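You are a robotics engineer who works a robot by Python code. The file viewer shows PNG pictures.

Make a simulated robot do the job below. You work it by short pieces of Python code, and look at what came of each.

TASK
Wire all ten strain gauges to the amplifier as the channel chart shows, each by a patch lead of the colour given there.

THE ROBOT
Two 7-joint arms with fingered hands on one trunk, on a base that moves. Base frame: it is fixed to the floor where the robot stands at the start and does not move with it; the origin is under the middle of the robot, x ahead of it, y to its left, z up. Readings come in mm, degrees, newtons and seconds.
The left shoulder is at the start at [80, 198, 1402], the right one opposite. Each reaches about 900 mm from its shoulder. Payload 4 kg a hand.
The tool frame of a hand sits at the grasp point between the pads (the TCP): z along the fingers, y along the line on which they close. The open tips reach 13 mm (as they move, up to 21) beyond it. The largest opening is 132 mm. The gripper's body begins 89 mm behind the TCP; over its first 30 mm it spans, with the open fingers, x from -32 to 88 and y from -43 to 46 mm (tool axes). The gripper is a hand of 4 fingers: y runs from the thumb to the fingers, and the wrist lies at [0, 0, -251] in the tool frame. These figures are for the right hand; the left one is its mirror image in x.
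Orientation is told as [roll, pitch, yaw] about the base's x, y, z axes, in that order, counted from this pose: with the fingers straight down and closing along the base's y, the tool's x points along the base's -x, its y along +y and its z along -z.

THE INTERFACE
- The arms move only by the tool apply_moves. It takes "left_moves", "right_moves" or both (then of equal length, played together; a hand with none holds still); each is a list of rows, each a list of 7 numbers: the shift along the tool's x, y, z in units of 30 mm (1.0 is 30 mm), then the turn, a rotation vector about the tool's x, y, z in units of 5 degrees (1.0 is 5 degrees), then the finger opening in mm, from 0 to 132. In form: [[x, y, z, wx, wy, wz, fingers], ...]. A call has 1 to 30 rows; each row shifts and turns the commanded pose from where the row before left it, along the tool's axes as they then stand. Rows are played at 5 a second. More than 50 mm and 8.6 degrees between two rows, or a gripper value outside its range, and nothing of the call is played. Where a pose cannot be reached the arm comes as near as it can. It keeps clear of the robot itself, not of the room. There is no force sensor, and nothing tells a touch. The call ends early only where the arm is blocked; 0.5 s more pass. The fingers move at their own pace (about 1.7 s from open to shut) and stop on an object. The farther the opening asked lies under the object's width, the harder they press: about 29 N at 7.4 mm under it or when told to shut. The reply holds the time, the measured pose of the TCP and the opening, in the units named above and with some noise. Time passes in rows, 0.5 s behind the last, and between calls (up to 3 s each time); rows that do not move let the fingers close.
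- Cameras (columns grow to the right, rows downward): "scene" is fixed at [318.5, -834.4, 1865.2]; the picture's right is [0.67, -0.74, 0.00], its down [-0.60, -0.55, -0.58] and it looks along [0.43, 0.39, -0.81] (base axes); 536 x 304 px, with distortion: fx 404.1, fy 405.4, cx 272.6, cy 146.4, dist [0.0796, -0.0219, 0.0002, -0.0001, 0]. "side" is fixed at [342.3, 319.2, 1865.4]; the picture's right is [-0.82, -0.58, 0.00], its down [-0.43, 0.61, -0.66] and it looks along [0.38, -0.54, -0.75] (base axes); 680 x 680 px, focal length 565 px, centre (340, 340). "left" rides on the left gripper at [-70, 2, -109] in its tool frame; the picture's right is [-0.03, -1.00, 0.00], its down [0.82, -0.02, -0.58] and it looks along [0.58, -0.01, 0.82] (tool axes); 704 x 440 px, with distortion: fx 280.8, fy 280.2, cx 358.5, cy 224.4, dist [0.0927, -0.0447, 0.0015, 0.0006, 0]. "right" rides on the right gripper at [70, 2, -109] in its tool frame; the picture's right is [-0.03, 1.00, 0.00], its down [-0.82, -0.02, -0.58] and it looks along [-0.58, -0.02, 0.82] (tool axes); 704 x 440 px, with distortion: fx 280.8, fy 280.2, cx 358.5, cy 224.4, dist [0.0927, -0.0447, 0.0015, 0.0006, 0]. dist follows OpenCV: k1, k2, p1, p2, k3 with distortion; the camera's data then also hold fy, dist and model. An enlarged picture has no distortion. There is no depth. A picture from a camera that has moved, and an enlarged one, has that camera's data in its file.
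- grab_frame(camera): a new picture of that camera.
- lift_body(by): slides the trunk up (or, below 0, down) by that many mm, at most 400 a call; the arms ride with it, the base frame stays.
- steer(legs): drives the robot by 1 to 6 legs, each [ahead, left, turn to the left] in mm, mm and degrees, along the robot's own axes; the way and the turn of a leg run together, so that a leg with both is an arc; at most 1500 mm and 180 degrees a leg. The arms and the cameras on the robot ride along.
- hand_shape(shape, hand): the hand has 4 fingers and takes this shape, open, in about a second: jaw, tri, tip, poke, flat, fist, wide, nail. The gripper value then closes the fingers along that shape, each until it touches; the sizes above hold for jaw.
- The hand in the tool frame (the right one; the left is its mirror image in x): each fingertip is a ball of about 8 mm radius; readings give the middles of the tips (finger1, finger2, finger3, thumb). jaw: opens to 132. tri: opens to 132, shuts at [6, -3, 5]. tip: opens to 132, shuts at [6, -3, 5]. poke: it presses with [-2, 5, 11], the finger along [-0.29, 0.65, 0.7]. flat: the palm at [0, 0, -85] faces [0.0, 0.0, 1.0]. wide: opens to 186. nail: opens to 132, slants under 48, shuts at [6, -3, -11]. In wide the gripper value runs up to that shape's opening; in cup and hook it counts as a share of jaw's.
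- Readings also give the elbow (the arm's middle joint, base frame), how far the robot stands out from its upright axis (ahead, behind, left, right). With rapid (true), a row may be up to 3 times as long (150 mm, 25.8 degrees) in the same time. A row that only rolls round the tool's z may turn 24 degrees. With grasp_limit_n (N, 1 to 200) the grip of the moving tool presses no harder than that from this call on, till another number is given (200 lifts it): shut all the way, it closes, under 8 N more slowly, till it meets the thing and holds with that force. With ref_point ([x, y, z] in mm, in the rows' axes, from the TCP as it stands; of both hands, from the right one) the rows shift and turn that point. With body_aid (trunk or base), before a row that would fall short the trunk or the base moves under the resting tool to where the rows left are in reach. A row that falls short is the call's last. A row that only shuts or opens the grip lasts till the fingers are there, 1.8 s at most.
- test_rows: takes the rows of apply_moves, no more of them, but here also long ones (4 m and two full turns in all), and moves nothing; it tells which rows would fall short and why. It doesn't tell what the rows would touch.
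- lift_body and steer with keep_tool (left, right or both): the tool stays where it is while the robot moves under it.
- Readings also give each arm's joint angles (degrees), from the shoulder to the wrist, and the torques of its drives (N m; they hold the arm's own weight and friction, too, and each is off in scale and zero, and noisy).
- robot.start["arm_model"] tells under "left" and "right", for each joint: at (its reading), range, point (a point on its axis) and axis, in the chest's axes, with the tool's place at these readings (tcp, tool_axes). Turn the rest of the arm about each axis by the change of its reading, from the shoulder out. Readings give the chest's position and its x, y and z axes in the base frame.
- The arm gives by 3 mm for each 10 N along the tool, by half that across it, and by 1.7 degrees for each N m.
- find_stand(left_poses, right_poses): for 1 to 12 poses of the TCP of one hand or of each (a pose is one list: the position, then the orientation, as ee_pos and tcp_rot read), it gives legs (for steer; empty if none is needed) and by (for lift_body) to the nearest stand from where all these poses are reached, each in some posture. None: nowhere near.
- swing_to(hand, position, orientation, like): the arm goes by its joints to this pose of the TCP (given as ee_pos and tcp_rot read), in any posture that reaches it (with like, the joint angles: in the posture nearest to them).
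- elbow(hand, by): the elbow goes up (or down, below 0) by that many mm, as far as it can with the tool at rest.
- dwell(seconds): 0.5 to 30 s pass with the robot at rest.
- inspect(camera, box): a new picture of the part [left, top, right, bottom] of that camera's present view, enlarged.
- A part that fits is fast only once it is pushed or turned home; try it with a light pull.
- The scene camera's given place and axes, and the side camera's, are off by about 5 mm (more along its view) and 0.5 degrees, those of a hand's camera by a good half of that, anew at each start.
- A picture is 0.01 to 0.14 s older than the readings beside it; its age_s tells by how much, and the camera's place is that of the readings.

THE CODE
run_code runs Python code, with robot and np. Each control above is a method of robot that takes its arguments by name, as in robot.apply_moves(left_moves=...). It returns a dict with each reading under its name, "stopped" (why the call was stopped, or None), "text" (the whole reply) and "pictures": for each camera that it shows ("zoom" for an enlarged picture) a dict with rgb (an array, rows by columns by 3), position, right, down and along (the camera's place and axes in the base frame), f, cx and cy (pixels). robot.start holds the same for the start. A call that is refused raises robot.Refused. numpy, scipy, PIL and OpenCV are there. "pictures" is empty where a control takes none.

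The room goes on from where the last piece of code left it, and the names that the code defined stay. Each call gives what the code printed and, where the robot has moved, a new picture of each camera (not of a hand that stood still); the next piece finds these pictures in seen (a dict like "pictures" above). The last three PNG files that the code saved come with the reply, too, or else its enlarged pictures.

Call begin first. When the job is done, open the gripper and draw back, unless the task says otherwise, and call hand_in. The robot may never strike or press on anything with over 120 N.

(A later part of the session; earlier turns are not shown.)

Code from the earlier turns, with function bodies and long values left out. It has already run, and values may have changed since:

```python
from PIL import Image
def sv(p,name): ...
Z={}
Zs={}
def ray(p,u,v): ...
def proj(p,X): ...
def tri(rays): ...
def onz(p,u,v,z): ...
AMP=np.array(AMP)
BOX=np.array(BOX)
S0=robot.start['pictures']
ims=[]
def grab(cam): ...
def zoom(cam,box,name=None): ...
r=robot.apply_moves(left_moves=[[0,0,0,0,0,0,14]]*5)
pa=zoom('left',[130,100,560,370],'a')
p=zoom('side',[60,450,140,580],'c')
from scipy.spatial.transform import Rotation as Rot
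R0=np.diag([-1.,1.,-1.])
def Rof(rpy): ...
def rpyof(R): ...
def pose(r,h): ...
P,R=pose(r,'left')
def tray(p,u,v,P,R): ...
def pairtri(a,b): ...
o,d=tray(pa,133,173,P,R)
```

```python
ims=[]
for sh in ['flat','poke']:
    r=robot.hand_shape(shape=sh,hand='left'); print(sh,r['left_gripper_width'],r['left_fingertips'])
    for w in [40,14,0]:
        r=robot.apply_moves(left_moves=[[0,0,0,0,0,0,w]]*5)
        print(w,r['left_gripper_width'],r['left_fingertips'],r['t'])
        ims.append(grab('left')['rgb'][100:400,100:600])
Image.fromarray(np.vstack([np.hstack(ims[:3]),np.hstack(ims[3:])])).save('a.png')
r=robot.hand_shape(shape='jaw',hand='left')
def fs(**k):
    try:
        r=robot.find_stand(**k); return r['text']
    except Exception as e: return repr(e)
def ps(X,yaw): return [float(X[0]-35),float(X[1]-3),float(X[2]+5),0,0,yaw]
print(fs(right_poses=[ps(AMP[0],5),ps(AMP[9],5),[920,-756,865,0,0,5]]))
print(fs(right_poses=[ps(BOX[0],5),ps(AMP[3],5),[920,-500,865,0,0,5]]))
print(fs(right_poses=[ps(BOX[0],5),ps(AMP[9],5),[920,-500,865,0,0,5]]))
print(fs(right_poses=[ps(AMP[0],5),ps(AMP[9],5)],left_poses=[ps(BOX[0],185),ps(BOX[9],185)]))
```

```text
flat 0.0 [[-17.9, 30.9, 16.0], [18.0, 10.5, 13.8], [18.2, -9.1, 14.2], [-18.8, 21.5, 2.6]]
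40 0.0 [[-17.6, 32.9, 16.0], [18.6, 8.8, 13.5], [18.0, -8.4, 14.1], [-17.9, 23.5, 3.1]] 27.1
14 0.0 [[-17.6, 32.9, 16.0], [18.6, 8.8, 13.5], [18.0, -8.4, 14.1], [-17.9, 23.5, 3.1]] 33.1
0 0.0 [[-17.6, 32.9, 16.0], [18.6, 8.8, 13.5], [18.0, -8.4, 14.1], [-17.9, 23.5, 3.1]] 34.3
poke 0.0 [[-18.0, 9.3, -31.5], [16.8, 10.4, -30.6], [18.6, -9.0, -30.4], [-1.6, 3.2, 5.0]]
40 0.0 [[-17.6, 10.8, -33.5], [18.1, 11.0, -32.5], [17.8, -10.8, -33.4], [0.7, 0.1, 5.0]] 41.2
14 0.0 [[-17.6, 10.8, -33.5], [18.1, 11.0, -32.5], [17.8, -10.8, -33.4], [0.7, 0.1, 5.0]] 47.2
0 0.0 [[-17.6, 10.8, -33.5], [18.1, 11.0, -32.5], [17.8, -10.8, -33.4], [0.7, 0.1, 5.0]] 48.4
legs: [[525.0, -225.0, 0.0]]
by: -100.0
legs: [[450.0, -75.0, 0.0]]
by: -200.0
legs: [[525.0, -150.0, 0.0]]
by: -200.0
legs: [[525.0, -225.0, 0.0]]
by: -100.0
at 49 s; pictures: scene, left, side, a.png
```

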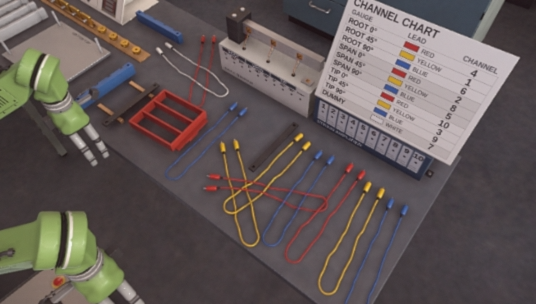

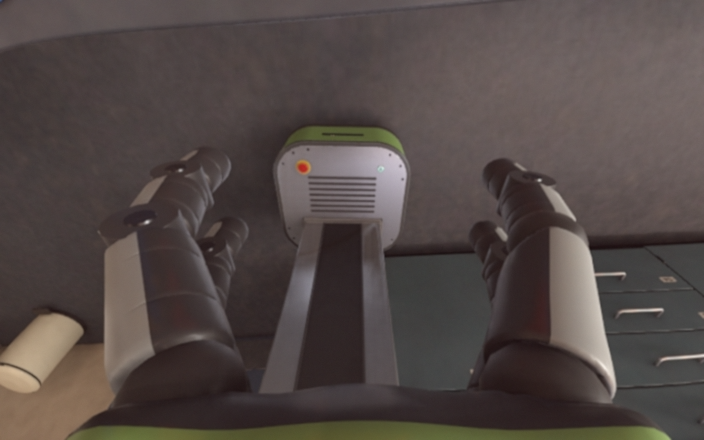

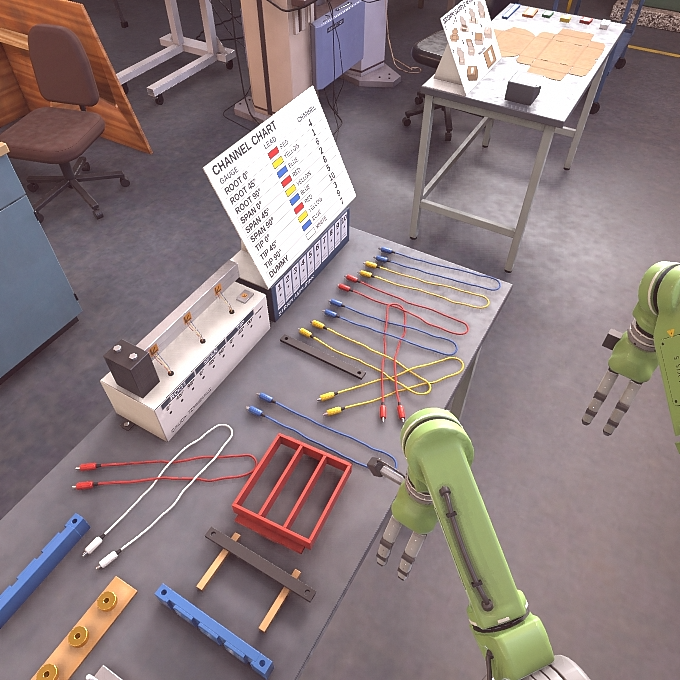

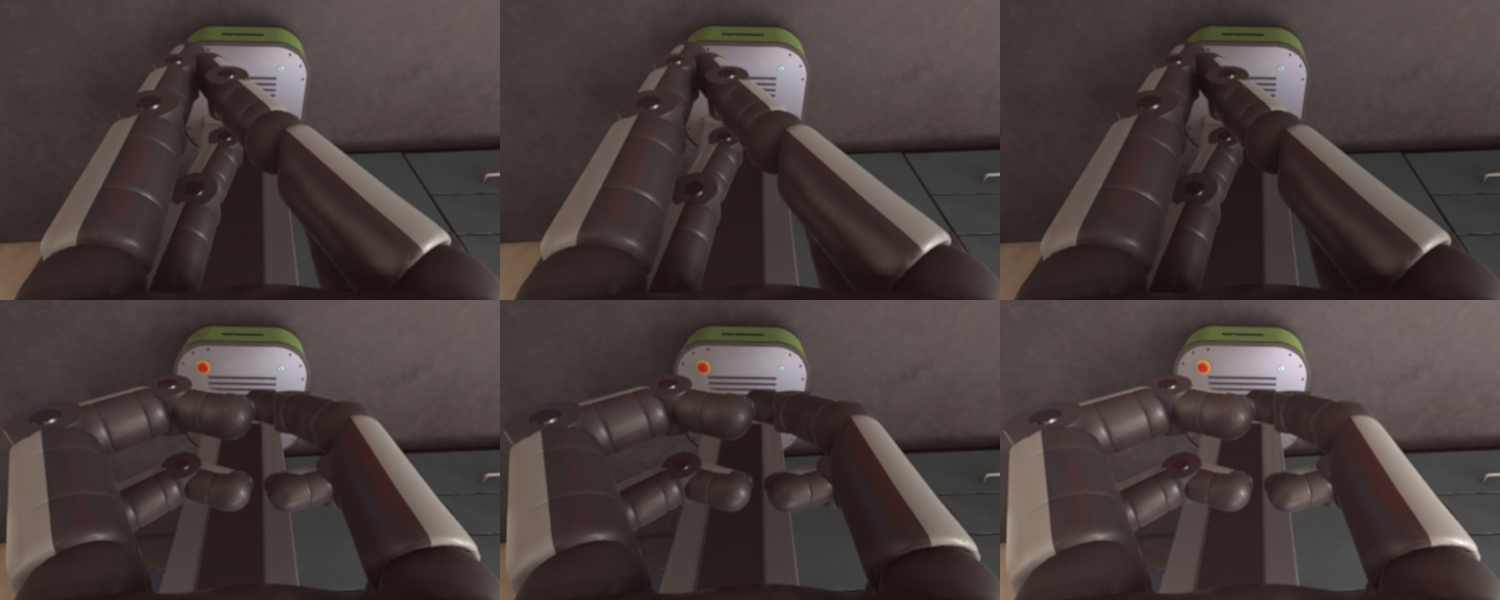

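```python
ST={'r':r}
GRIP={'left':132.,'right':132.}
def upd(r):
    ST['r']=r
    if r.get('stopped'): print('STOPPED:',r['stopped'])
    return r
def cur(h): return pose(ST['r'],h)
def mkrows(P0,R0_,P1,R1,g,step=30.,astep=6.,n=None):
    w=Rot.from_matrix(R0_.T@R1).as_rotvec(); ang=np.degrees(np.linalg.norm(w))
    if n is None: n=max(1,int(np.ceil(np.linalg.norm(P1-P0)/step)),int(np.ceil(ang/astep)))
    rows=[];Rk=R0_.copy()
    for k in range(n):
        d=Rk.T@(P1-P0)/n
        rows.append([*(d/30.),*(np.degrees(w)/n/5.),g]); Rk=Rk@Rot.from_rotvec(w/n).as_matrix()
    return [[float(x) for x in q] for q in rows]
def play(h,rows,**k):
    for i in range(0,len(rows),30):
        r=upd(robot.apply_moves(**{h+'_moves':rows[i:i+30]},**k))
        if r.get('stopped'): print(r['text'][:600]); return r
    return r
def path(h,wps,g=None,step=30.,astep=6.,hold=1,test=False,**k):
    if g is not None and not test: GRIP[h]=float(g)
    P,R=cur(h);rows=[]
    for P1,R1 in wps:
        P1=np.array(P1,float); R1=R if R1 is None else R1
        rows+=mkrows(P,R,P1,R1,GRIP[h],step,astep); P,R=P1,R1
    if test:
        if len(rows)>30:
            P,R=cur(h);rows=[]
            for P1,R1 in wps:
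                P1=np.array(P1,float); R1=R if R1 is None else R1
                rows+=mkrows(P,R,P1,R1,GRIP[h],step*3,astep*3); P,R=P1,R1
        return robot.test_rows(**{h+'_moves':rows})['text']
    rows+=[[0,0,0,0,0,0,GRIP[h]]]*hold
    return play(h,rows,**k)
def go(h,P,R=None,**k): return path(h,[(P,R)],**k)
def show(h=None):
    r=ST['r']
    for h in ([h] if h else ['left','right']):
        print(h,r[h+'_ee_pos'],r[h+'_tcp_rot'],'w',r[h+'_gripper_width'],'q',r[h+'_joint angles'],'el',r[h+'_elbow'])
    print('base',r['robot x, y, heading'],'chest',r['chest position'],'t',r['t'])
pr=grab('right')
for uv in [(278,152),(48,205),(656,220),(305,250)]: print(uv,onz(pr,*uv,0))
r=upd(robot.apply_moves(left_moves=[[0,0,0,0,0,0,132]])); 
P,R=cur('right')
print(go('right',P+[0,100,-20],Rof([0,-25,0]),test=True))
go('right',P+[0,100,-20],Rof([0,-25,0])); show()
```

```text
(278, 152) [ 651.9 -790.5    0. ]
(48, 205) [  884.6 -1881.5     0. ]
(656, 220) [1046.7  951.7    0. ]
(305, 250) [1195.7 -752.2    0. ]
every row is in reach
right fingertips at the last pose, as now bent (base frame): [[274.0, -269.0, 1015.0], [307.0, -269.0, 1030.0], [307.0, -417.0, 1030.0], [275.0, -417.0, 1015.0]]
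left [456.8, -45.7, 1001.2] [0.1, 0.1, 0.1] w 131.4 q [-32.9, 5.5, 39.9, 72.5, 106.3, 163.3, -130.7] el [215.5, 109.4, 1143.0]
right [287.4, -340.8, 1026.8] [0.3, -24.8, -0.1] w 131.8 q [55.0, -46.9, 42.5, 127.9, 149.3, 137.4, -7.7] el [22.8, -116.2, 1115.7]
base [-2.3, -0.5, -0.1] chest [1.9, -0.7, 1401.7] t 52.1
at 52 s; pictures: scene, right, side
```

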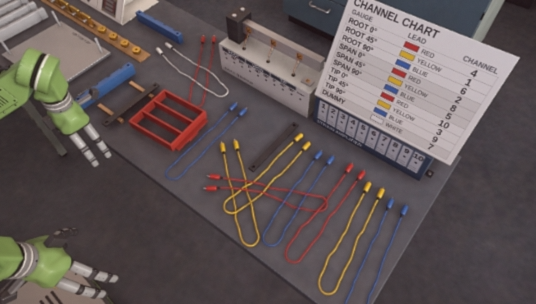

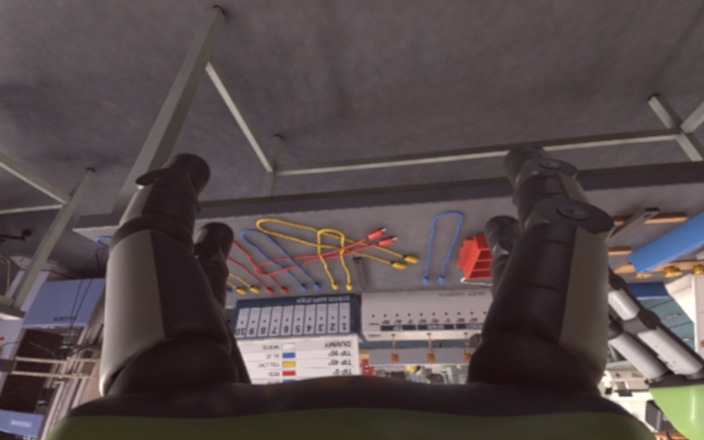

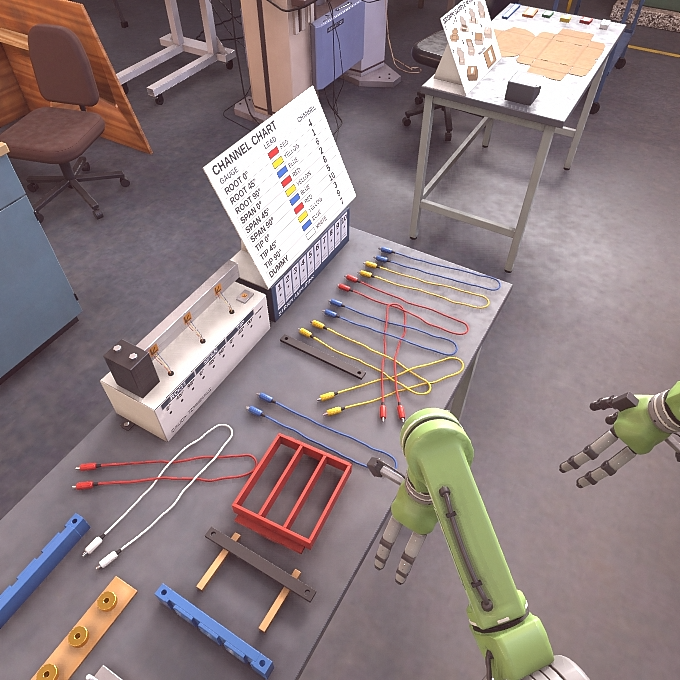

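```python
AM=robot.start['arm_model']
def fk(h,q):
    m=AM[h];T=np.eye(4);pts=[]
    for i in range(7):
        a=np.array(m['axis'][i]);a=a/np.linalg.norm(a);p=np.array(m['point'][i])
        pts.append(T[:3,:3]@p+T[:3,3])
        Ri=Rot.from_rotvec(a*np.radians(q[i]-m['at'][i])).as_matrix()
        Ti=np.eye(4);Ti[:3,:3]=Ri;Ti[:3,3]=p-Ri@p;T=T@Ti
    return T[:3,:3]@np.array(m['tcp'])+T[:3,3],T[:3,:3]@np.array(m['tool_axes']).T,np.array(pts)
def chest(): 
    r=ST['r']; return np.array(r['chest position']),np.array(r['chest axes']).T
def fkw(h,q):
    c,C=chest();p,R,pts=fk(h,q);return c+C@p,C@R,c+pts@C.T
p,R,pts=fkw('right',ST['r']['right_joint angles']);print(p,rpyof(R));print(pts)
print(go('right',[300,-330,1090],Rof([0,0,0]),test=True))
print(go('left',[300,300,1090],Rof([0,0,0]),test=True))
go('right',[300,-330,1090],Rof([0,0,0]))
path('left',[([400,0,1070],None),([300,300,1090],Rof([0,0,0]))]);show()
r=upd(robot.steer(legs=[[300,-225,0]]));show()
```

```text
[ 286.  -339.  1027.4] [  0.2 -24.9  -0. ]
[[  79.7 -196.7 1502. ]
 [  79.8 -196.7 1402. ]
 [   9.5  -96.3 1287.1]
 [  22.8 -115.2 1117. ]
 [  80.8 -198.3 1140.9]
 [ 180.1 -340.  1255.4]
 [ 209.6 -339.7 1192. ]]
right hand would fall short: row 1, 2, 3, 4, 5 (row 1: the arm would meet the robot's body; short by 6.0 mm and 2.0 degrees; no clear posture reaches the last pose from here; it does with the base 0.0 mm ahead and 200.0 to the left; it does with the tool turned by [-30.0, 0.0, 0.0] degrees about the base axes; with body_aid the robot looks for a place from which the rows are in reach)
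right fingertips at the last pose, as now bent (base frame): [[283.0, -258.0, 1085.0], [319.0, -258.0, 1085.0], [319.0, -406.0, 1085.0], [283.0, -406.0, 1085.0]]
left hand would fall short: row 10, 11, 12, 13 (row 10: joint 3, 6 at its end (1 is at the shoulder); short by 11.0 mm and 0.0 degrees; no clear posture reaches the last pose from here; it does with the base -200.0 mm ahead and 0.0 to the left; it does with the tool turned by [30.0, 0.0, 0.0] degrees about the base axes; with body_aid the robot looks for a place from which the rows are in reach)
left fingertips at the last pose, as now bent (base frame): [[318.0, 374.0, 1084.0], [282.0, 374.0, 1084.0], [281.0, 226.0, 1084.0], [317.0, 226.0, 1084.0]]
left [387.9, 35.9, 1071.2] [-0.1, -0.2, 0.0] w 131.4 q [-27.6, -37.5, 95.7, 60.2, 105.7, 164.1, -136.8] el [131.9, 170.3, 1209.5]
right [288.1, -340.2, 1034.1] [-0.1, -22.5, 0.1] w 131.8 q [51.5, -46.4, 45.5, 127.1, 142.0, 143.3, -9.1] el [26.7, -129.9, 1115.2]
base [-2.3, -0.5, -0.1] chest [1.4, -1.8, 1399.9] t 54.6
left [690.8, -190.7, 1070.9] [-0.2, -0.3, -0.3] w 131.4 q [-27.6, -37.5, 95.8, 60.1, 105.6, 164.1, -136.8] el [436.5, -53.9, 1207.5]
right [590.4, -565.2, 1033.7] [0.0, -22.2, -0.2] w 131.8 q [51.5, -46.4, 46.0, 126.5, 141.6, 143.8, -9.4] el [327.3, -351.5, 1118.2]
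base [303.4, -221.8, -0.2] chest [305.3, -226.1, 1399.9] t 57.6
at 58 s; pictures: scene, right, left, side
```

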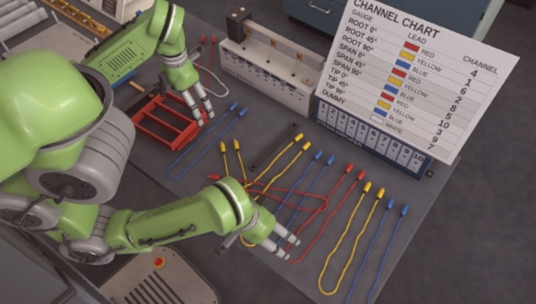

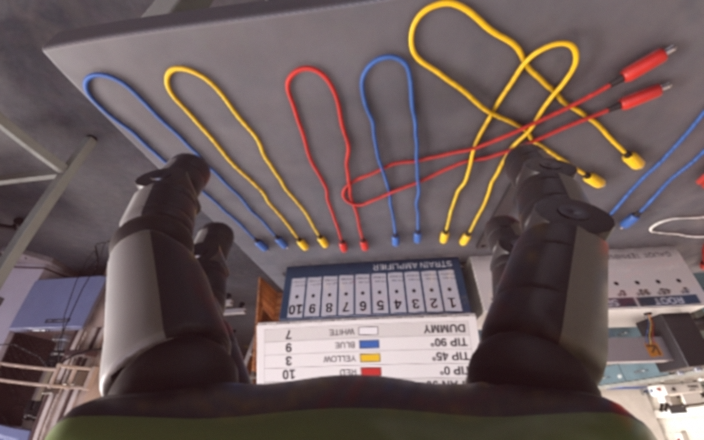

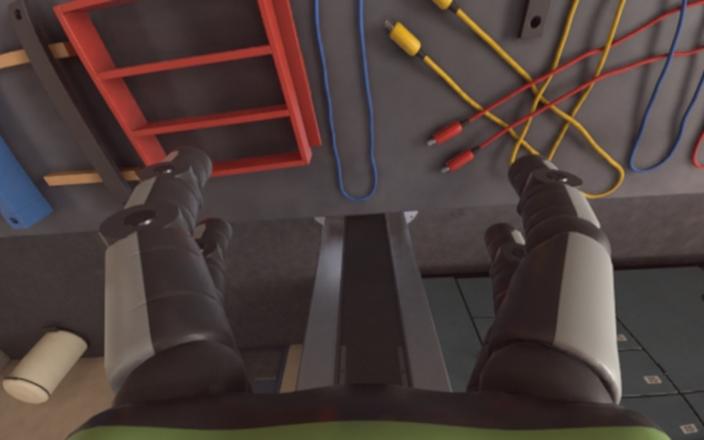

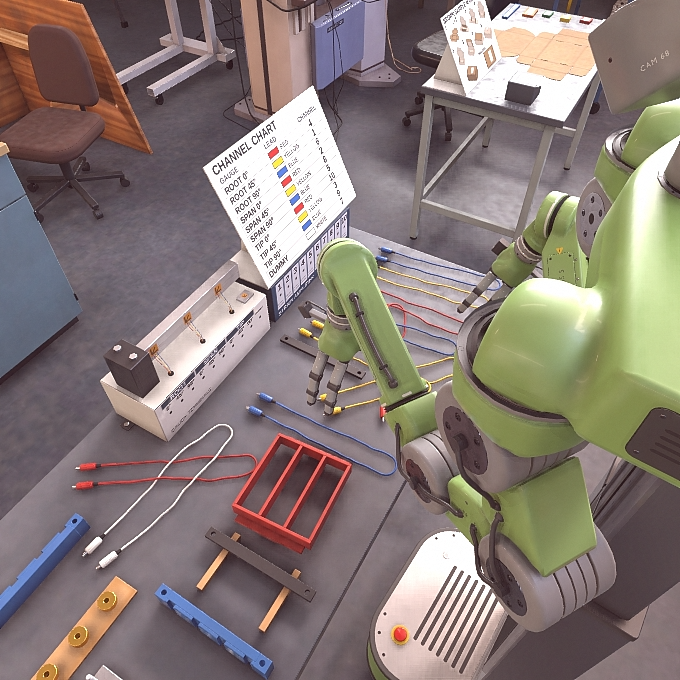

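```python
from scipy.optimize import least_squares
def ik(h,Pc,Rc,q0,margin=3,reg=0.02):
    rg=np.array(AM[h]['range']);lo=rg[:,0]+margin;hi=rg[:,1]-margin
    q0=np.clip(np.array(q0,float),lo+.01,hi-.01)
    def f(q):
        p,R,_=fk(h,q)
        return np.r_[p-Pc,Rot.from_matrix(Rc.T@R).as_rotvec()*300,(q-q0)*reg]
    s=least_squares(f,q0,bounds=(lo,hi),max_nfev=60)
    return s.x,np.linalg.norm(s.fun[:6])
for dz in [300,350,400,450,500,550]:
    out=[];q=[0,30,30,50,108,160,-70]
    for rr in range(300,680,40):
        q1,e=ik('right',np.array([78+rr,-196,-dz]),Rof([0,0,0]),q)
        out.append(f"{rr}:{'ok' if e<1 else int(e)}({q1[5]:.0f},el{fk('right',q1)[2][3][2]+dz:.0f})")
    print(dz,' '.join(out))
```

```text
300 300:37(161,el92) 340:33(161,el97) 380:22(161,el115) 420:3(161,el140) 460:ok(161,el143) 500:ok(161,el143) 540:ok(161,el143) 580:ok(161,el143) 620:ok(138,el192) 660:11(111,el275)
350 300:1(161,el142) 340:ok(161,el143) 380:ok(161,el143) 420:ok(161,el143) 460:ok(161,el143) 500:ok(161,el143) 540:ok(161,el143) 580:ok(145,el173) 620:ok(126,el227) 660:15(104,el299)
400 300:ok(161,el143) 340:ok(161,el143) 380:ok(161,el143) 420:ok(161,el143) 460:ok(161,el143) 500:ok(160,el145) 540:ok(145,el174) 580:ok(132,el211) 620:ok(113,el273) 660:23(97,el324)
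450 300:ok(161,el143) 340:ok(161,el143) 380:ok(161,el143) 420:ok(159,el146) 460:ok(149,el164) 500:ok(140,el186) 540:ok(130,el215) 580:ok(118,el255) 620:3(94,el345) 660:33(90,el350)
500 300:ok(147,el169) 340:ok(146,el173) 380:ok(142,el180) 420:ok(138,el192) 460:ok(132,el208) 500:ok(126,el230) 540:ok(117,el260) 580:ok(104,el309) 620:16(86,el372) 660:46(83,el376)
550 300:ok(129,el220) 340:ok(128,el222) 380:ok(126,el228) 420:ok(123,el239) 460:ok(118,el255) 500:ok(112,el279) 540:ok(103,el314) 580:4(82,el394) 620:33(79,el399) 660:62(76,el404)
at 58 s; pictures: none, as the robot has not moved
```

```python
def sgo(h,wps,**k):
    t=path(h,wps,test=True,**{a:b for a,b in k.items() if a in('step','astep')})
    if not t.startswith('every row'):
        raise RuntimeError(t[:700])
    return path(h,wps,**k)
def mv(h,P,R=None,**k): return sgo(h,[(P,R)],**k)
mv('right',[720,-560,1040],Rof([0,-10,0]))
mv('left',[760,-60,1060],Rof([0,0,0]))
upd(robot.lift_body(by=-70));show()
mv('left',[700,100,990],Rof([0,0,0]))
mv('right',[740,-560,980],Rof([0,0,5]))
upd(robot.steer(legs=[[145,10,0]]));show()
```

```text
left [761.4, -61.8, 988.6] [0.1, 0.0, 0.3] w 131.4 q [-5.0, -25.5, 82.0, 58.6, 114.9, 153.7, -149.5] el [471.4, -33.6, 1145.5]
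right [720.5, -560.8, 970.7] [-0.2, -10.1, -0.1] w 131.8 q [24.8, -23.8, 54.9, 92.7, 120.9, 152.1, 3.7] el [428.2, -442.4, 1079.3]
base [303.3, -221.8, -0.2] chest [304.3, -224.6, 1358.1] t 63.9
left [850.2, 109.3, 988.1] [-0.1, 0.2, -0.4] w 131.4 q [22.4, -37.4, 85.2, 64.9, 120.0, 147.8, -172.4] el [575.2, 1.5, 1160.3]
right [887.3, -551.9, 978.3] [0.2, 0.4, 5.1] w 131.8 q [20.9, -18.4, 65.2, 69.3, 111.3, 158.1, -5.1] el [616.6, -447.7, 1127.5]
base [447.0, -214.8, -0.1] chest [453.2, -215.5, 1377.5] t 68.7
at 69 s; pictures: scene, right, left, side
```

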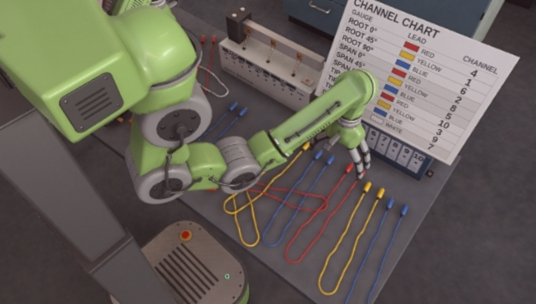

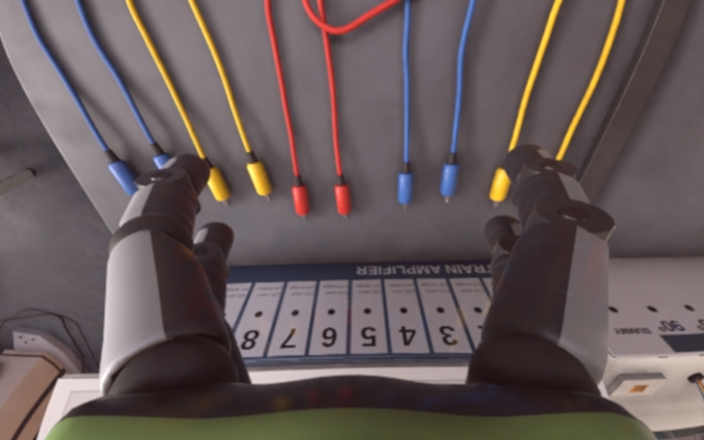

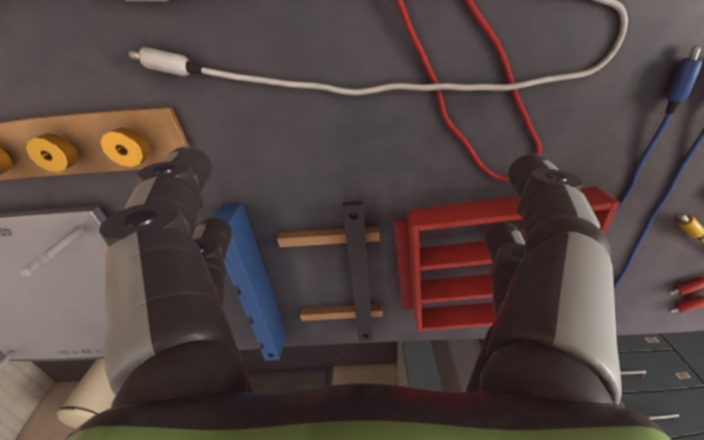

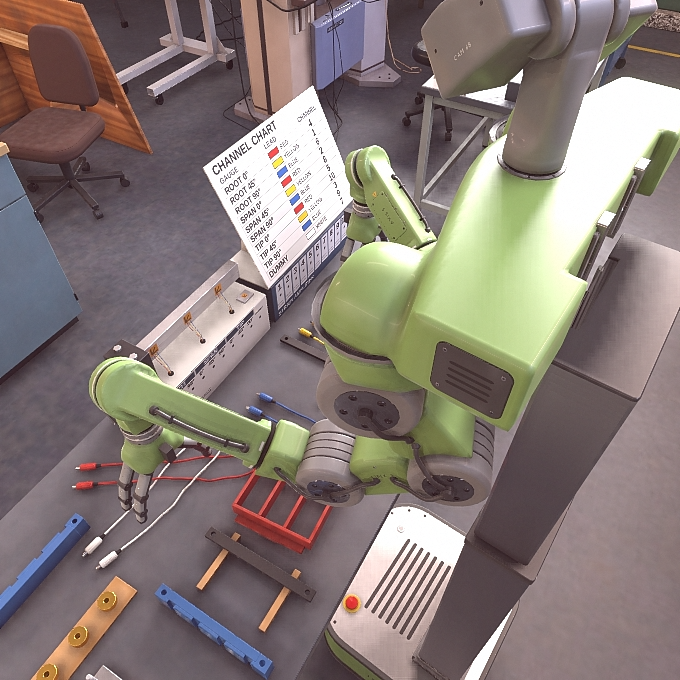

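```python
for nm,a,b in [('chartBL',(137,483),(131,33)),('chartBR',(566,30),(1038,510)),('ampTR',(531,84),(919,463)),('ampBL',(173,645),(121,208))]:
    X,e=tri([ray(Zs['amp_side'],*a),ray(Zs['amp_scene'],b[0]/2,b[1]/2)])
    U=np.array([np.cos(np.radians(4.91)),np.sin(np.radians(4.91)),0]);V=np.array([-U[1],U[0],0])
    print(nm,X,np.array(e),'depth rel face',(X-AMP[0])@U)
for nm,a,b in [('boxTL',(220,546),(181,69)),('boxTR',(597,154),(879,444)),('boxBL',(264,652),(205,259))]:
    X,e=tri([ray(Zs['box_side'],*a),ray(Zs['box_scene'],b[0]/2,b[1]/2)]);print(nm,X,np.array(e),(X-BOX[0])@U)
X,e=tri([ray(S0['side'],313,86),ray(S0['scene'],519,53)]);print('chart top right',X,e,(X-AMP[0])@U)
zoom('right',[270,150,390,225],'a');zoom('right',[270,270,430,370],'b')
print(ST['r']['text'])
```

```text
chartBL [1023.4 -363.3  967.7] [2.1 2.1] depth rel face 4.510414455885278
chartBR [1060.5 -781.5  973.2] [1.9 1.9] depth rel face 5.6714920750066735
ampTR [1053.4 -735.9  966.9] [1.3 1.3] depth rel face 2.4402228858877373
ampBL [1021.2 -370.6  852.3] [0.7 0.7] depth rel face 1.660552739015476
boxTL [987.6  18.6 964. ] [1.5 1.5] 1.4617204740708478
boxTR [1018.5 -346.8  965.9] [1. 1.] 0.9989360327637272
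boxBL [987.4  19.5 852. ] [1.7 1.7] 1.3893414707591056
chart top right [1185.6 -763.5 1251.2] [2.0489101782090358, 2.0489101782087893] 131.7951819851245
t: 68.7
left_ee_pos: [850.2, 109.3, 988.1]
left_tcp_rot: [-0.1, 0.2, -0.4]
left_gripper_width: 131.4
left_shape: jaw
left_fingertips: [[-17.9, 73.9, 4.8], [18.4, 74.0, 5.1], [17.8, -74.3, 5.1], [-18.0, -74.5, 5.1]]
left_joint angles: [22.4, -37.4, 85.2, 64.9, 120.0, 147.8, -172.4]
left_joint torques: [0.94, 6.9, 15.52, 5.2, -0.1, 0.04, 0.03]
left_elbow: [575.2, 1.5, 1160.3]
right_ee_pos: [887.3, -551.9, 978.3]
right_tcp_rot: [0.2, 0.4, 5.1]
right_gripper_width: 131.8
right_shape: jaw
right_fingertips: [[18.4, 73.5, 4.9], [-18.0, 74.5, 5.0], [-18.0, -73.4, 5.2], [18.2, -74.4, 5.1]]
right_joint angles: [20.9, -18.4, 65.2, 69.3, 111.3, 158.1, -5.1]
right_joint torques: [0.87, 12.06, 10.72, 5.43, -0.1, 0.15, -0.06]
right_elbow: [616.6, -447.7, 1127.5]
trunk travel left (down, up): [-786.0, 54.0]
robot x, y, heading: [447.0, -214.8, -0.1]
stands out: [495.0, 275.0, 410.0, 419.0]
chest position: [453.2, -215.5, 1377.5]
chest axes: [[1.0, -0.0059, -0.0035], [0.0059, 1.0, 0.0], [0.0035, 0.0, 1.0]]
at 69 s; pictures: a.png, b.png
```

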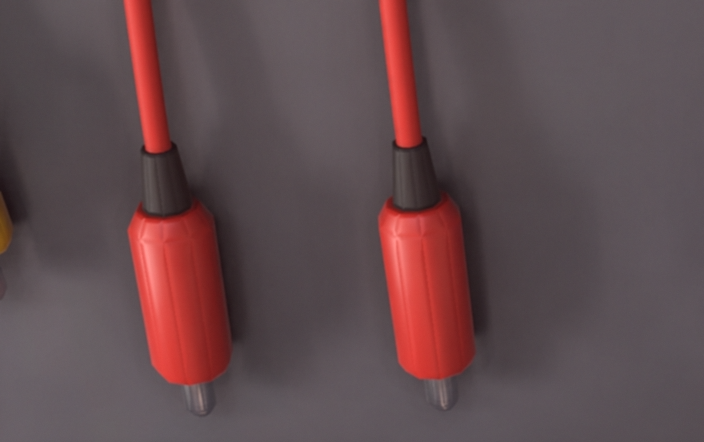

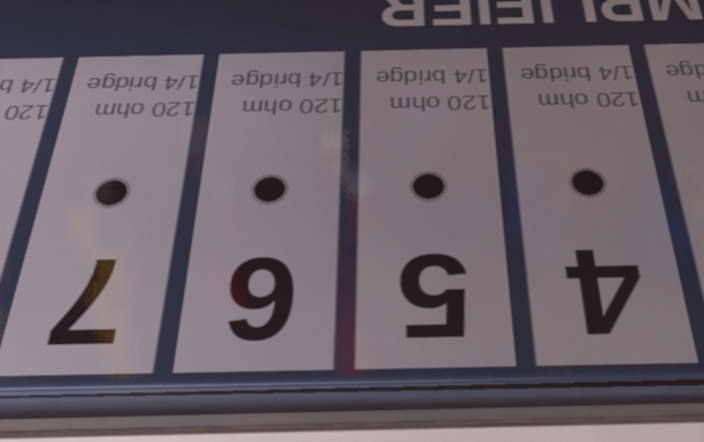

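```python
np.set_printoptions(precision=2,suppress=True,linewidth=170)
for i in range(5):
    r=robot.grab_frame(camera='right');p=r['pictures']['right']
    print(list(r.keys())[:8] if i==0 else '',p['position'],p['along']*1000,p['right']*1000,r.get('right_ee_pos'),r.get('right_tcp_rot'),r.get('t'))
for i in range(5):
    r=upd(robot.dwell(seconds=0.5));p=grab('right');P,R=pose(r,'right')
    pl_=grab('left');Pl,Rl=pose(r,'left')
    print(r['right_ee_pos'],r['right_tcp_rot'],R.T@(p['position']-P),R.T@p['along']*1000,'|',Rl.T@(pl_['position']-Pl),Rl.T@pl_['along']*1000,r['t'])
```

```text
['stopped', 'text', 'taken', 'pictures'] [ 819.3 -556.6 1087.4] [ 571.7   39.4 -819.5] [-64.2 997.9   3.2] None None None
 [ 819.3 -556.6 1087.4] [ 571.7   39.4 -819.5] [-64.2 997.9   3.2] None None None
 [ 819.3 -556.6 1087.4] [ 571.7   39.4 -819.5] [-64.2 997.9   3.2] None None None
 [ 819.3 -556.6 1087.4] [ 571.7   39.4 -819.5] [-64.2 997.9   3.2] None None None
 [ 819.3 -556.6 1087.4] [ 571.7   39.4 -819.5] [-64.2 997.9   3.2] None None None
[885.5, -552.9, 979.2] [0.3, 0.1, 5.0] [  69.09    2.38 -108.87] [-575.18  -15.03  817.93] | [ -67.08    3.07 -110.  ] [578.51 -15.54 815.5 ] 69.2
[885.0, -552.8, 979.3] [0.3, 0.1, 5.0] [  68.3     3.42 -108.66] [-575.01  -15.72  818.03] | [ -67.18    3.17 -109.6 ] [578.31 -14.94 815.7 ] 69.7
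[885.5, -552.8, 979.1] [0.3, 0.1, 5.0] [  68.3     3.42 -108.66] [-574.52  -15.68  818.33] | [ -67.18    3.07 -109.6 ] [578.81 -15.04 815.3 ] 70.2
[885.6, -552.8, 979.1] [0.3, 0.1, 5.0] [  67.84    2.98 -108.97] [-574.26  -15.15  818.53] | [ -67.49    2.77 -109.12] [577.98 -15.95 815.91] 70.7
[885.5, -552.8, 979.1] [0.3, 0.1, 5.0] [  67.84    2.98 -108.97] [-574.36  -15.16  818.53] | [ -67.68    2.77 -109.1 ] [579.4  -15.95 814.9 ] 71.2
at 71 s; pictures: scene, side
```

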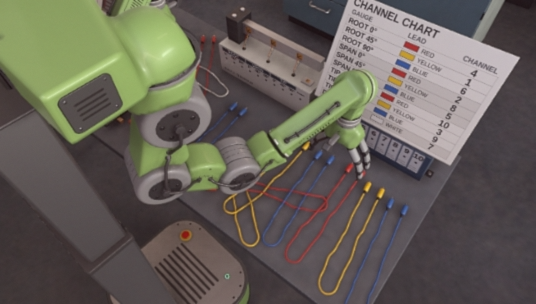

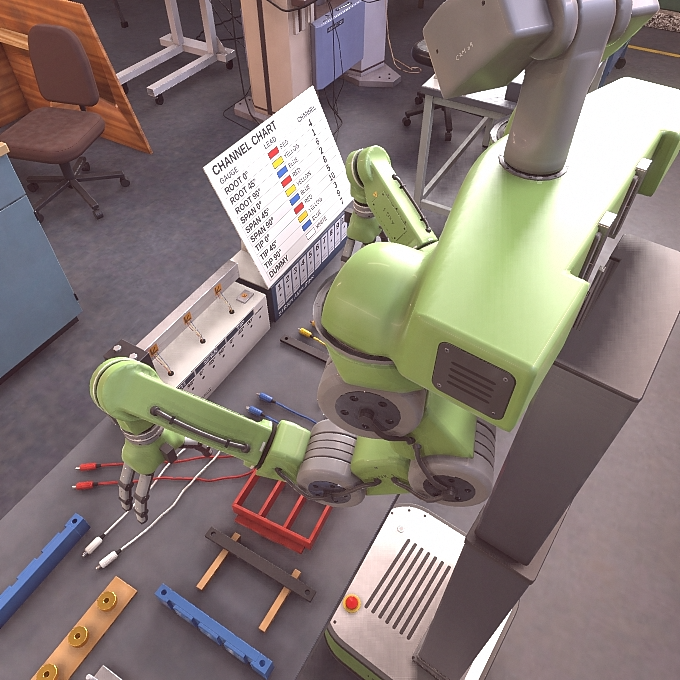

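```python
def Robs(a,down=0.):
    a=np.radians(a);d=np.radians(down)
    z=np.array([np.sin(a)*np.cos(d),-np.cos(a)*np.cos(d),-np.sin(d)])
    y=np.array([np.cos(a),np.sin(a),0]);x=np.cross(y,z)
    return np.stack([x,y,z],1)
Rl=Robs(25,10);print(rpyof(Rl))
c,C=chest()
sols=[]
rng=np.random.default_rng(0)
rg=np.array(AM['left']['range'])
for Pt in [[900,100,980],[930,-250,980],[950,-560,980]]:
    sols=[]
    for i in range(14):
        q,e=ik('left',C.T@(np.array(Pt)-c),C.T@Rl,rng.uniform(rg[:,0],rg[:,1]),reg=0.001)
        if e<1: sols.append(q)
    print(Pt)
    for q in sols[:7]: print('  ',q.round(0),fkw('left',q)[2][3].round(0))
print(path('left',[([850,109,1030],None),([860,0,1010],Rl)],test=True))
```

```text
[ -0. -80. -65.]
[900, 100, 980]
   [  52.   -2.   66.    5.  127. -144.   30.] [ 628.  110. 1167.]
   [  52.   10.   14.   64.  146. -157.   60.] [ 609.   85. 1072.]
[930, -250, 980]
   [ -1. -43.  78.  40. 107. -73.   9.] [ 540.  -17. 1137.]
   [ -1. -31.  46.  71. 101. -74.  22.] [ 524.  -17. 1080.]
   [ -1. -43.  79.  39. 107. -73.   8.] [ 541.  -17. 1139.]
   [ -1. -19.  22.  88.  99. -75.  28.] [ 520.  -17. 1052.]
   [  -1.  -46.   92.   23. -110.   73.  141.] [ 555.  -18. 1168.]
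   [  -1.  -36.   60.   59. -118.   74.  156.] [ 528.  -17. 1101.]
[950, -560, 980]
   [-45.  24.  -9.  73.  73. -25.  27.] [ 632. -120. 1070.]
   [-45.   7.  32.  44.  88. -23.  11.] [ 636. -125. 1101.]
   [-45.   4.  42.  32.  98. -23.  -0.] [ 640. -128. 1119.]
   [-45.   4.  60.   5. 124. -25. -26.] [ 654. -143. 1167.]
   [-45.  17.   5.  65.  75. -24.  25.] [ 632. -121. 1074.]
   [-45.   3.  58.   9. 121. -25. -23.] [ 652. -141. 1161.]
   [-45.   3.  52.  20. 110. -23. -13.] [ 645. -134. 1141.]
left hand would fall short: row 2, 3, 4, 5, 6, 7, 8, 9, 10, 11, 12, 13, 14, 15, 16, 17, 18, 19 (row 2: joint 3, 7 at its end (1 is at the shoulder); short by 17.0 mm and 0.0 degrees; another posture of the arm reaches the last pose; with body_aid the robot looks for a place from which the rows are in reach)
left fingertips at the last pose, as now bent (base frame): [[930.0, 26.0, 1028.0], [927.0, 31.0, 992.0], [793.0, -31.0, 992.0], [796.0, -37.0, 1028.0]]
at 71 s; pictures: scene, side
```

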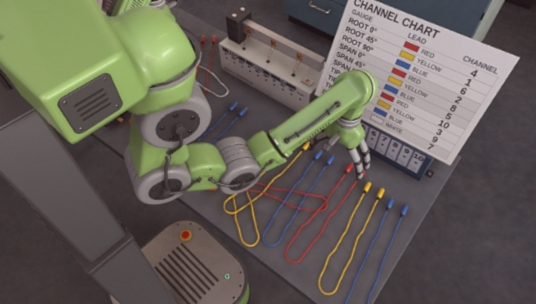

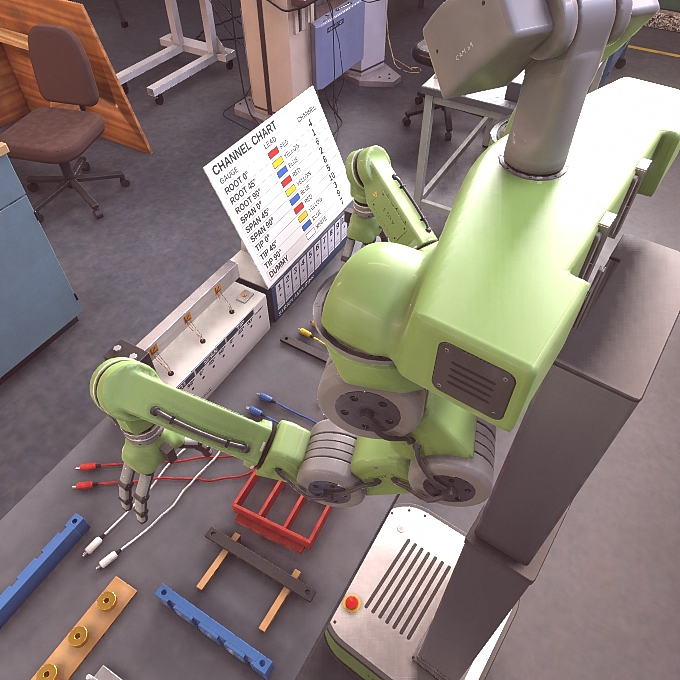

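```python
q0=np.array(ST['r']['left_joint angles'])
qe,e=ik('left',C.T@(np.array([850,-50,1020])-c),C.T@Rl,[25,-35,75,45,115,-110,20]);print(qe,e)
QS=[q0,np.array([32,-42,85,60,118,90,-120]),np.array([34,-45,85,55,112,10,-70]),np.array([34,-45,85,45,112,-60,-20]),qe]
for a,b in zip(QS[:-1],QS[1:]):
    for t in [0,.33,.66,1]:
        p,R,pts=fkw('left',a+(b-a)*t);print(p.round(0),'wrist',pts[5].round(0),'z',R[:,2])
    print()
```

```text
[  41.78  -50.54   84.54   46.29  124.84 -131.35   35.07] 0.007183016960920166
[846. 111. 989.] wrist [ 846.  112. 1241.] z [ 0. -0. -1.]
[835. 195. 981.] wrist [ 837.  128. 1223.] z [-0.01  0.26 -0.96]
[829. 270. 988.] wrist [ 826.  144. 1205.] z [ 0.01  0.5  -0.86]
[ 829.  334. 1008.] wrist [ 813.  159. 1187.] z [ 0.06  0.7  -0.71]

[ 829.  334. 1008.] wrist [ 813.  159. 1187.] z [ 0.06  0.7  -0.71]
[ 873.  376. 1061.] wrist [ 809.  160. 1172.] z [ 0.25  0.86 -0.44]
[ 929.  375. 1113.] wrist [ 804.  162. 1158.] z [ 0.5   0.85 -0.18]
[ 987.  329. 1149.] wrist [ 799.  163. 1143.] z [0.75 0.66 0.02]

[ 987.  329. 1149.] wrist [ 799.  163. 1143.] z [0.75 0.66 0.02]
[1028.  259. 1148.] wrist [ 798.  162. 1125.] z [0.92 0.39 0.09]
[1046.  175. 1130.] wrist [ 796.  161. 1108.] z [0.99 0.05 0.09]
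[1033.   84. 1096.] wrist [ 793.  159. 1090.] z [ 0.95 -0.3   0.03]

[1033.   84. 1096.] wrist [ 793.  159. 1090.] z [ 0.95 -0.3   0.03]
[ 986.   24. 1080.] wrist [ 778.  165. 1081.] z [ 0.83 -0.56 -0.  ]
[ 923.  -22. 1056.] wrist [ 762.  170. 1072.] z [ 0.64 -0.76 -0.07]
[ 850.  -50. 1020.] wrist [ 746.  174. 1064.] z [ 0.42 -0.89 -0.17]
at 71 s; pictures: none, as the robot has not moved
```

```python
def swingq(h,q):
    p,R,_=fkw(h,q)
    r=upd(robot.swing_to(hand=h,position=[float(x) for x in p],orientation=[float(x) for x in rpyof(R)],like=[float(x) for x in q]));show(h);return r
def grip(h,g,n=1,**k):
    GRIP[h]=float(g);return play(h,[[0,0,0,0,0,0,float(g)]]*n,**k)
grip('left',10)
QS=[np.array([32,-42,85,60,118,90,-120]),np.array([36,-45,85,55,112,10,-70]),np.array([40,-48,85,56,112,-65,-20]),qe]
for q in QS:
    print(fkw('left',q)[0]); swingq('left',q)
```

```text
[ 829.41  333.98 1007.75]
left [829.0, 334.9, 1006.8] [39.3, -22.4, 19.6] w 10.3 q [32.5, -28.0, 58.8, 81.8, 115.0, 100.3, -130.3] el [559.4, 3.6, 1104.7]
base [446.8, -214.9, -0.1] chest [449.8, -215.0, 1376.7] t 75.9
[ 974.3   345.2  1148.74]
Traceback (most recent call last):
  File "code18", line 10, in <module>
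    print(fkw('left',q)[0]); swingq('left',q)
                             ~~~~~~^^^^^^^^^^
  File "code18", line 4, in swingq
    r=upd(robot.swing_to(hand=h,position=[float(x) for x in p],orientation=[float(x) for x in rpyof(R)],like=[float(x) for x in q]));show(h);return r
          ~~~~~~~~~~~~~~^^^^^^^^^^^^^^^^^^^^^^^^^^^^^^^^^^^^^^^^^^^^^^^^^^^^^^^^^^^^^^^^^^^^^^^^^^^^^^^^^^^^^^^^^^^^^^^^^^^^^^^^^^^
Refused: it found no way there; nothing moved
at 76 s; pictures: scene, left, side
```

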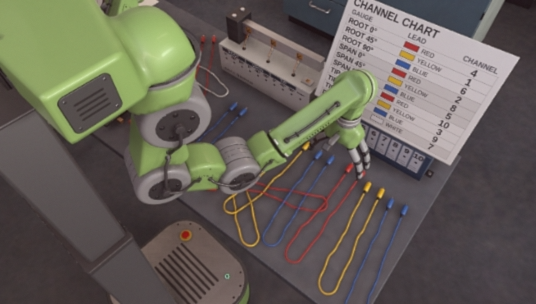

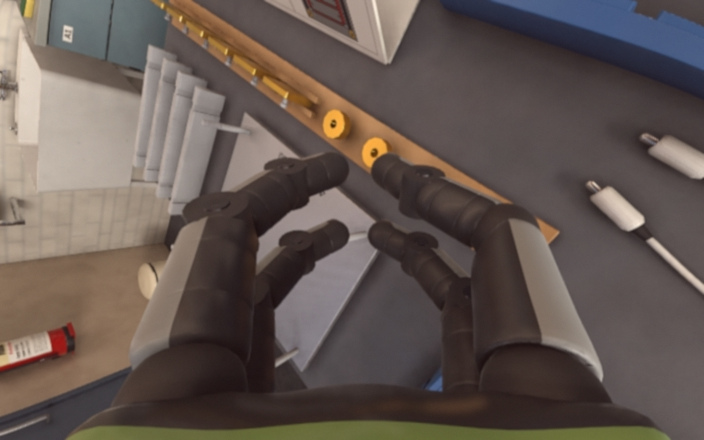

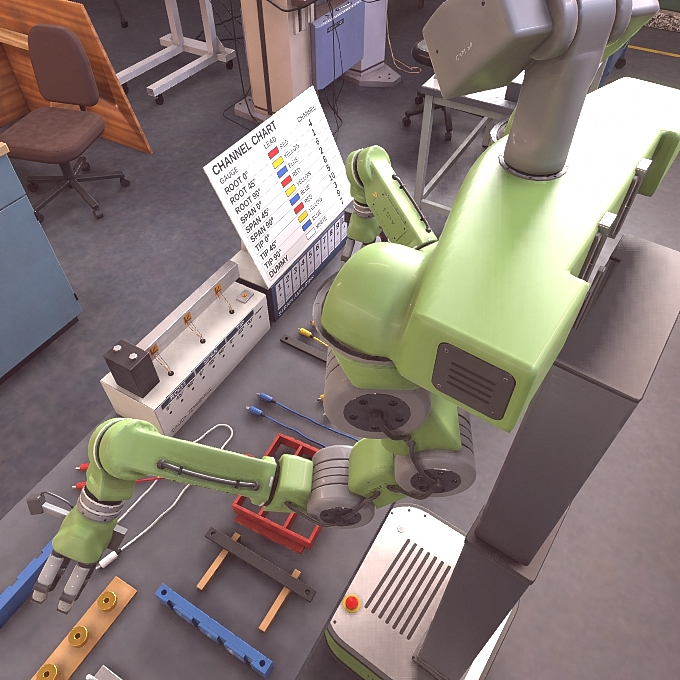

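```python
for q in [np.array([33,-35,70,68,112,45,-90]),np.array([33,-40,75,62,112,-45,-30]),np.array([38,-46,80,60,112,-75,-10]),qe]:
    print(fkw('left',q)[0])
    try: swingq('left',q)
    except robot.Refused as e: print('ref',e); break
```

```text
[ 917.82  387.83 1114.43]
left [917.5, 387.3, 1114.6] [76.7, -45.4, -15.7] w 10.3 q [33.2, -21.7, 44.8, 87.9, 117.5, 50.6, -101.2] el [560.7, 1.6, 1078.3]
base [446.8, -214.9, -0.1] chest [450.0, -214.9, 1376.7] t 77.6
[1047.22  131.94 1184.  ]
left [1047.3, 130.6, 1183.7] [108.9, -50.8, -111.0] w 10.3 q [33.3, -42.5, 79.6, 59.4, 112.7, -45.2, -30.4] el [541.7, -10.1, 1134.1]
base [446.8, -214.9, -0.1] chest [449.1, -215.4, 1369.0] t 80.0
[ 998.93   61.95 1130.14]
ref it found no way there; nothing moved
at 80 s; pictures: scene, left, side
```

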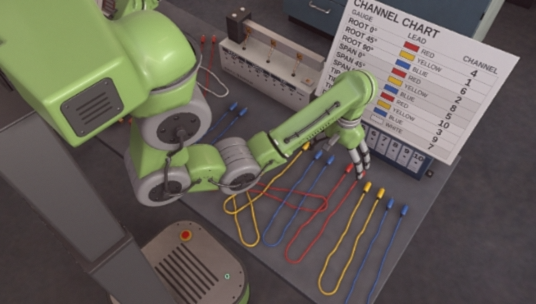

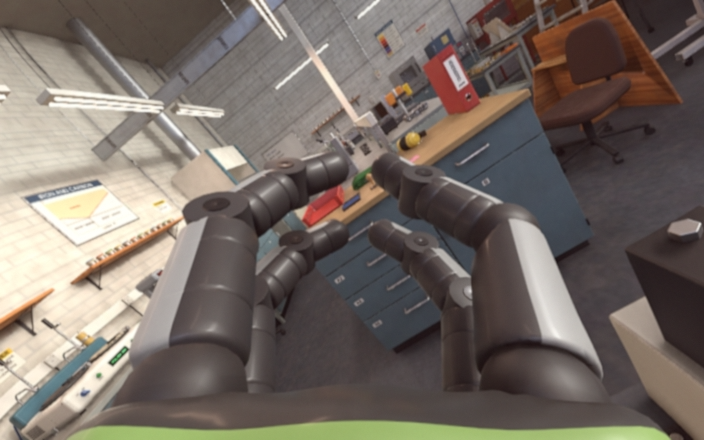

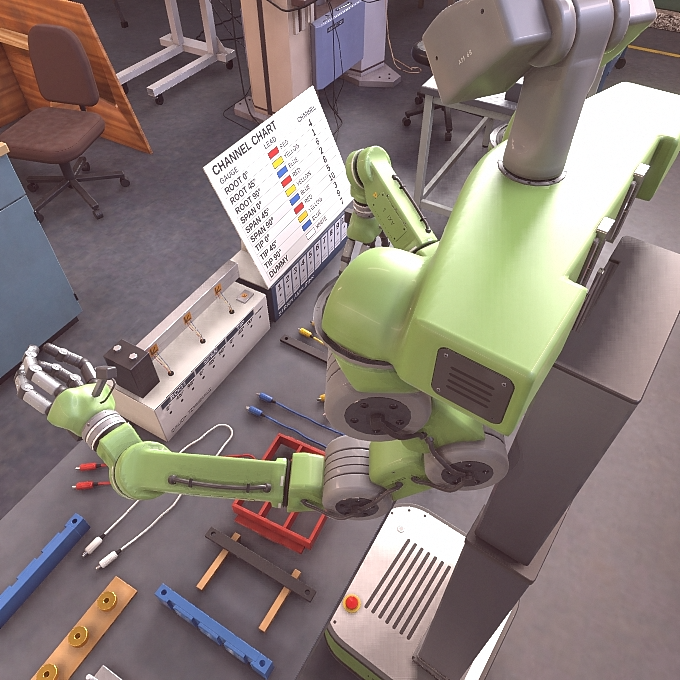

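```python
sgo('left',[([940,-40,1100],Robs(45,0)),([900,-190,1010],Robs(28,8))]);show('left')
```

```text
STOPPED: stopped in row 2 (left hand): the arm was blocked (arm near the robot's body); the commanded pose is now the measured one
t: 81.2
left_ee_pos: [1046.5, 130.0, 1183.6]
left_tcp_rot: [108.4, -50.8, -111.1]
left_gripper_width: 10.3
left_shape: jaw
left_fingertips: [[-18.6, 12.6, 5.6], [18.0, 12.4, 4.3], [18.5, -12.7, 5.8], [-18.3, -12.3, 5.0]]
left_joint angles: [33.5, -39.6, 74.3, 67.7, 105.0, -45.3, -20.5]
left_joint torques: [0.54, 6.47, 15.39, 5.95, 0.79, 0.34, 0.02]
left_elbow: [544.7, -7.7, 1104.2]
right_ee_pos: [885.7, -552.6, 979.2]
right_tcp_rot: [0.3, 0.1, 5.0]
right_gripper_width: 131.8
right_shape: jaw
right_fingertips: [[18.4, 73.5, 4.9], [-18.0, 74.5, 5.0], [-18.0, -73.4, 5.2], [18.2, -74.4, 5.1]]
righ
left [1046.5, 130.0, 1183.6] [108.4, -50.8, -111.1] w 10.3 q [33.5, -39.6, 74.3, 67.7, 105.0, -45.3, -20.5] el [544.7, -7.7, 1104.2]
base [446.8, -214.9, -0.1] chest [449.2, -216.4, 1349.8] t 81.2
at 81 s; pictures: scene, side
```

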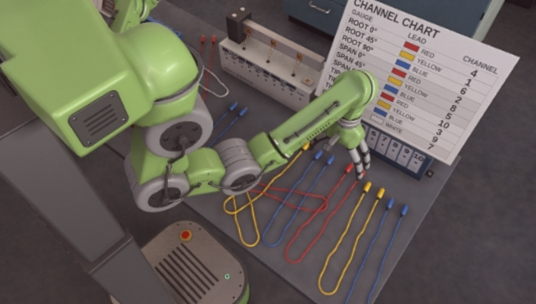

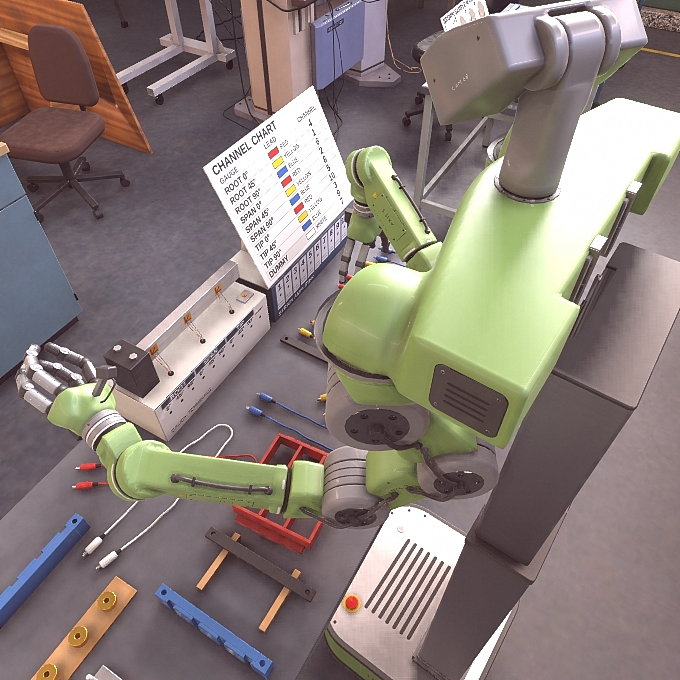

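```python
U=np.array([np.cos(np.radians(4.91)),np.sin(np.radians(4.91)),0]);V=np.array([-U[1],U[0],0]);W=np.array([0,0,1.])
def ik2(h,Pw,Rw,q0,j2min=-33):
    c,C=chest();rg=np.array(AM[h]['range'],float);rg[1,0]=j2min-3;lo=rg[:,0]+3;hi=rg[:,1]-3
    q0=np.clip(np.array(q0,float),lo+.01,hi-.01);Pc=C.T@(np.array(Pw)-c);Rc=C.T@Rw
    def f(q):
        p,R,_=fk(h,q);return np.r_[p-Pc,Rot.from_matrix(Rc.T@R).as_rotvec()*300,(q-q0)*.01]
    s=least_squares(f,q0,bounds=(lo,hi),max_nfev=80);return s.x,np.linalg.norm(s.fun[:6])
SOCK={**{f'G{i+1}':BOX[i] for i in range(10)},**{f'A{i+1}':AMP[i] for i in range(10)}}
def obspose(S,a=17,dn=0,back=75,left=150,up=62): return S-back*U+left*V+up*W,Robs(a,dn)
for k in ['G1','G4','G7','G10','A1','A4','A7','A10']:
    P_,R_=obspose(SOCK[k]);q,e=ik2('left',P_,R_,[20,-25,50,60,110,-90,20]);pts=fkw('left',q)[2]
    print(k,P_.round(0),round(e,1),q.round(0),'el',pts[3].round(0),'wr',pts[5].round(0))
```

```text
G1 [901. 131. 983.] 26.9 [  52.   18.   43.    5.  146. -161.   43.] el [ 663.  152. 1140.] wr [828. 358. 984.]
G4 [910.  30. 983.] 0.0 [  43.   -4.   52.   28.  148. -154.   49.] el [ 628.   75. 1096.] wr [837. 270. 983.]
G7 [919. -72. 983.] 0.0 [  31.  -17.   50.   48.  135. -130.   37.] el [ 590.   18. 1068.] wr [845. 168. 984.]
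G10 [ 928. -174.  984.] 0.0 [  15.  -23.   49.   57.  124. -106.   26.] el [ 566.   -8. 1060.] wr [854.  66. 984.]
A1 [ 935. -258.  984.] 0.0 [  0. -24.  48.  59. 118. -87.  18.] el [ 563.  -18. 1058.] wr [861. -18. 984.]
A4 [ 943. -360.  984.] 0.0 [-16. -18.  45.  56. 113. -67.  10.] el [ 584.  -35. 1057.] wr [ 870. -119.  984.]
A7 [ 952. -462.  984.] 0.0 [-30.  -5.  39.  48. 112. -51.   1.] el [ 622.  -72. 1063.] wr [ 879. -221.  984.]
A10 [ 961. -563.  984.] 0.0 [-40.  15.  25.  37. 118. -40. -11.] el [ 666. -135. 1083.] wr [ 888. -323.  984.]
at 81 s; pictures: none, as the robot has not moved
```

```python
r=upd(robot.elbow(hand='left',by=-40));show('left')
sgo('left',[([1010,110,1130],Robs(50,0)),([930,20,1070],Robs(30,0)),([900,-70,1000],Robs(20,0))]);show('left')
```

```text
left [1046.1, 129.9, 1184.0] [108.4, -50.8, -111.1] w 10.3 q [33.5, -37.3, 70.8, 73.1, 99.8, -45.3, -13.8] el [545.0, -5.4, 1081.8]
base [446.8, -214.9, -0.1] chest [450.5, -214.9, 1334.8] t 82.2
left [901.2, -70.9, 996.4] [142.7, -89.7, 147.5] w 10.3 q [33.4, -30.9, 67.3, 44.1, 134.2, -128.7, 36.4] el [565.7, 4.7, 1083.8]
base [446.8, -214.9, -0.1] chest [449.7, -216.0, 1340.6] t 86.3
at 86 s; pictures: scene, left, side
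```

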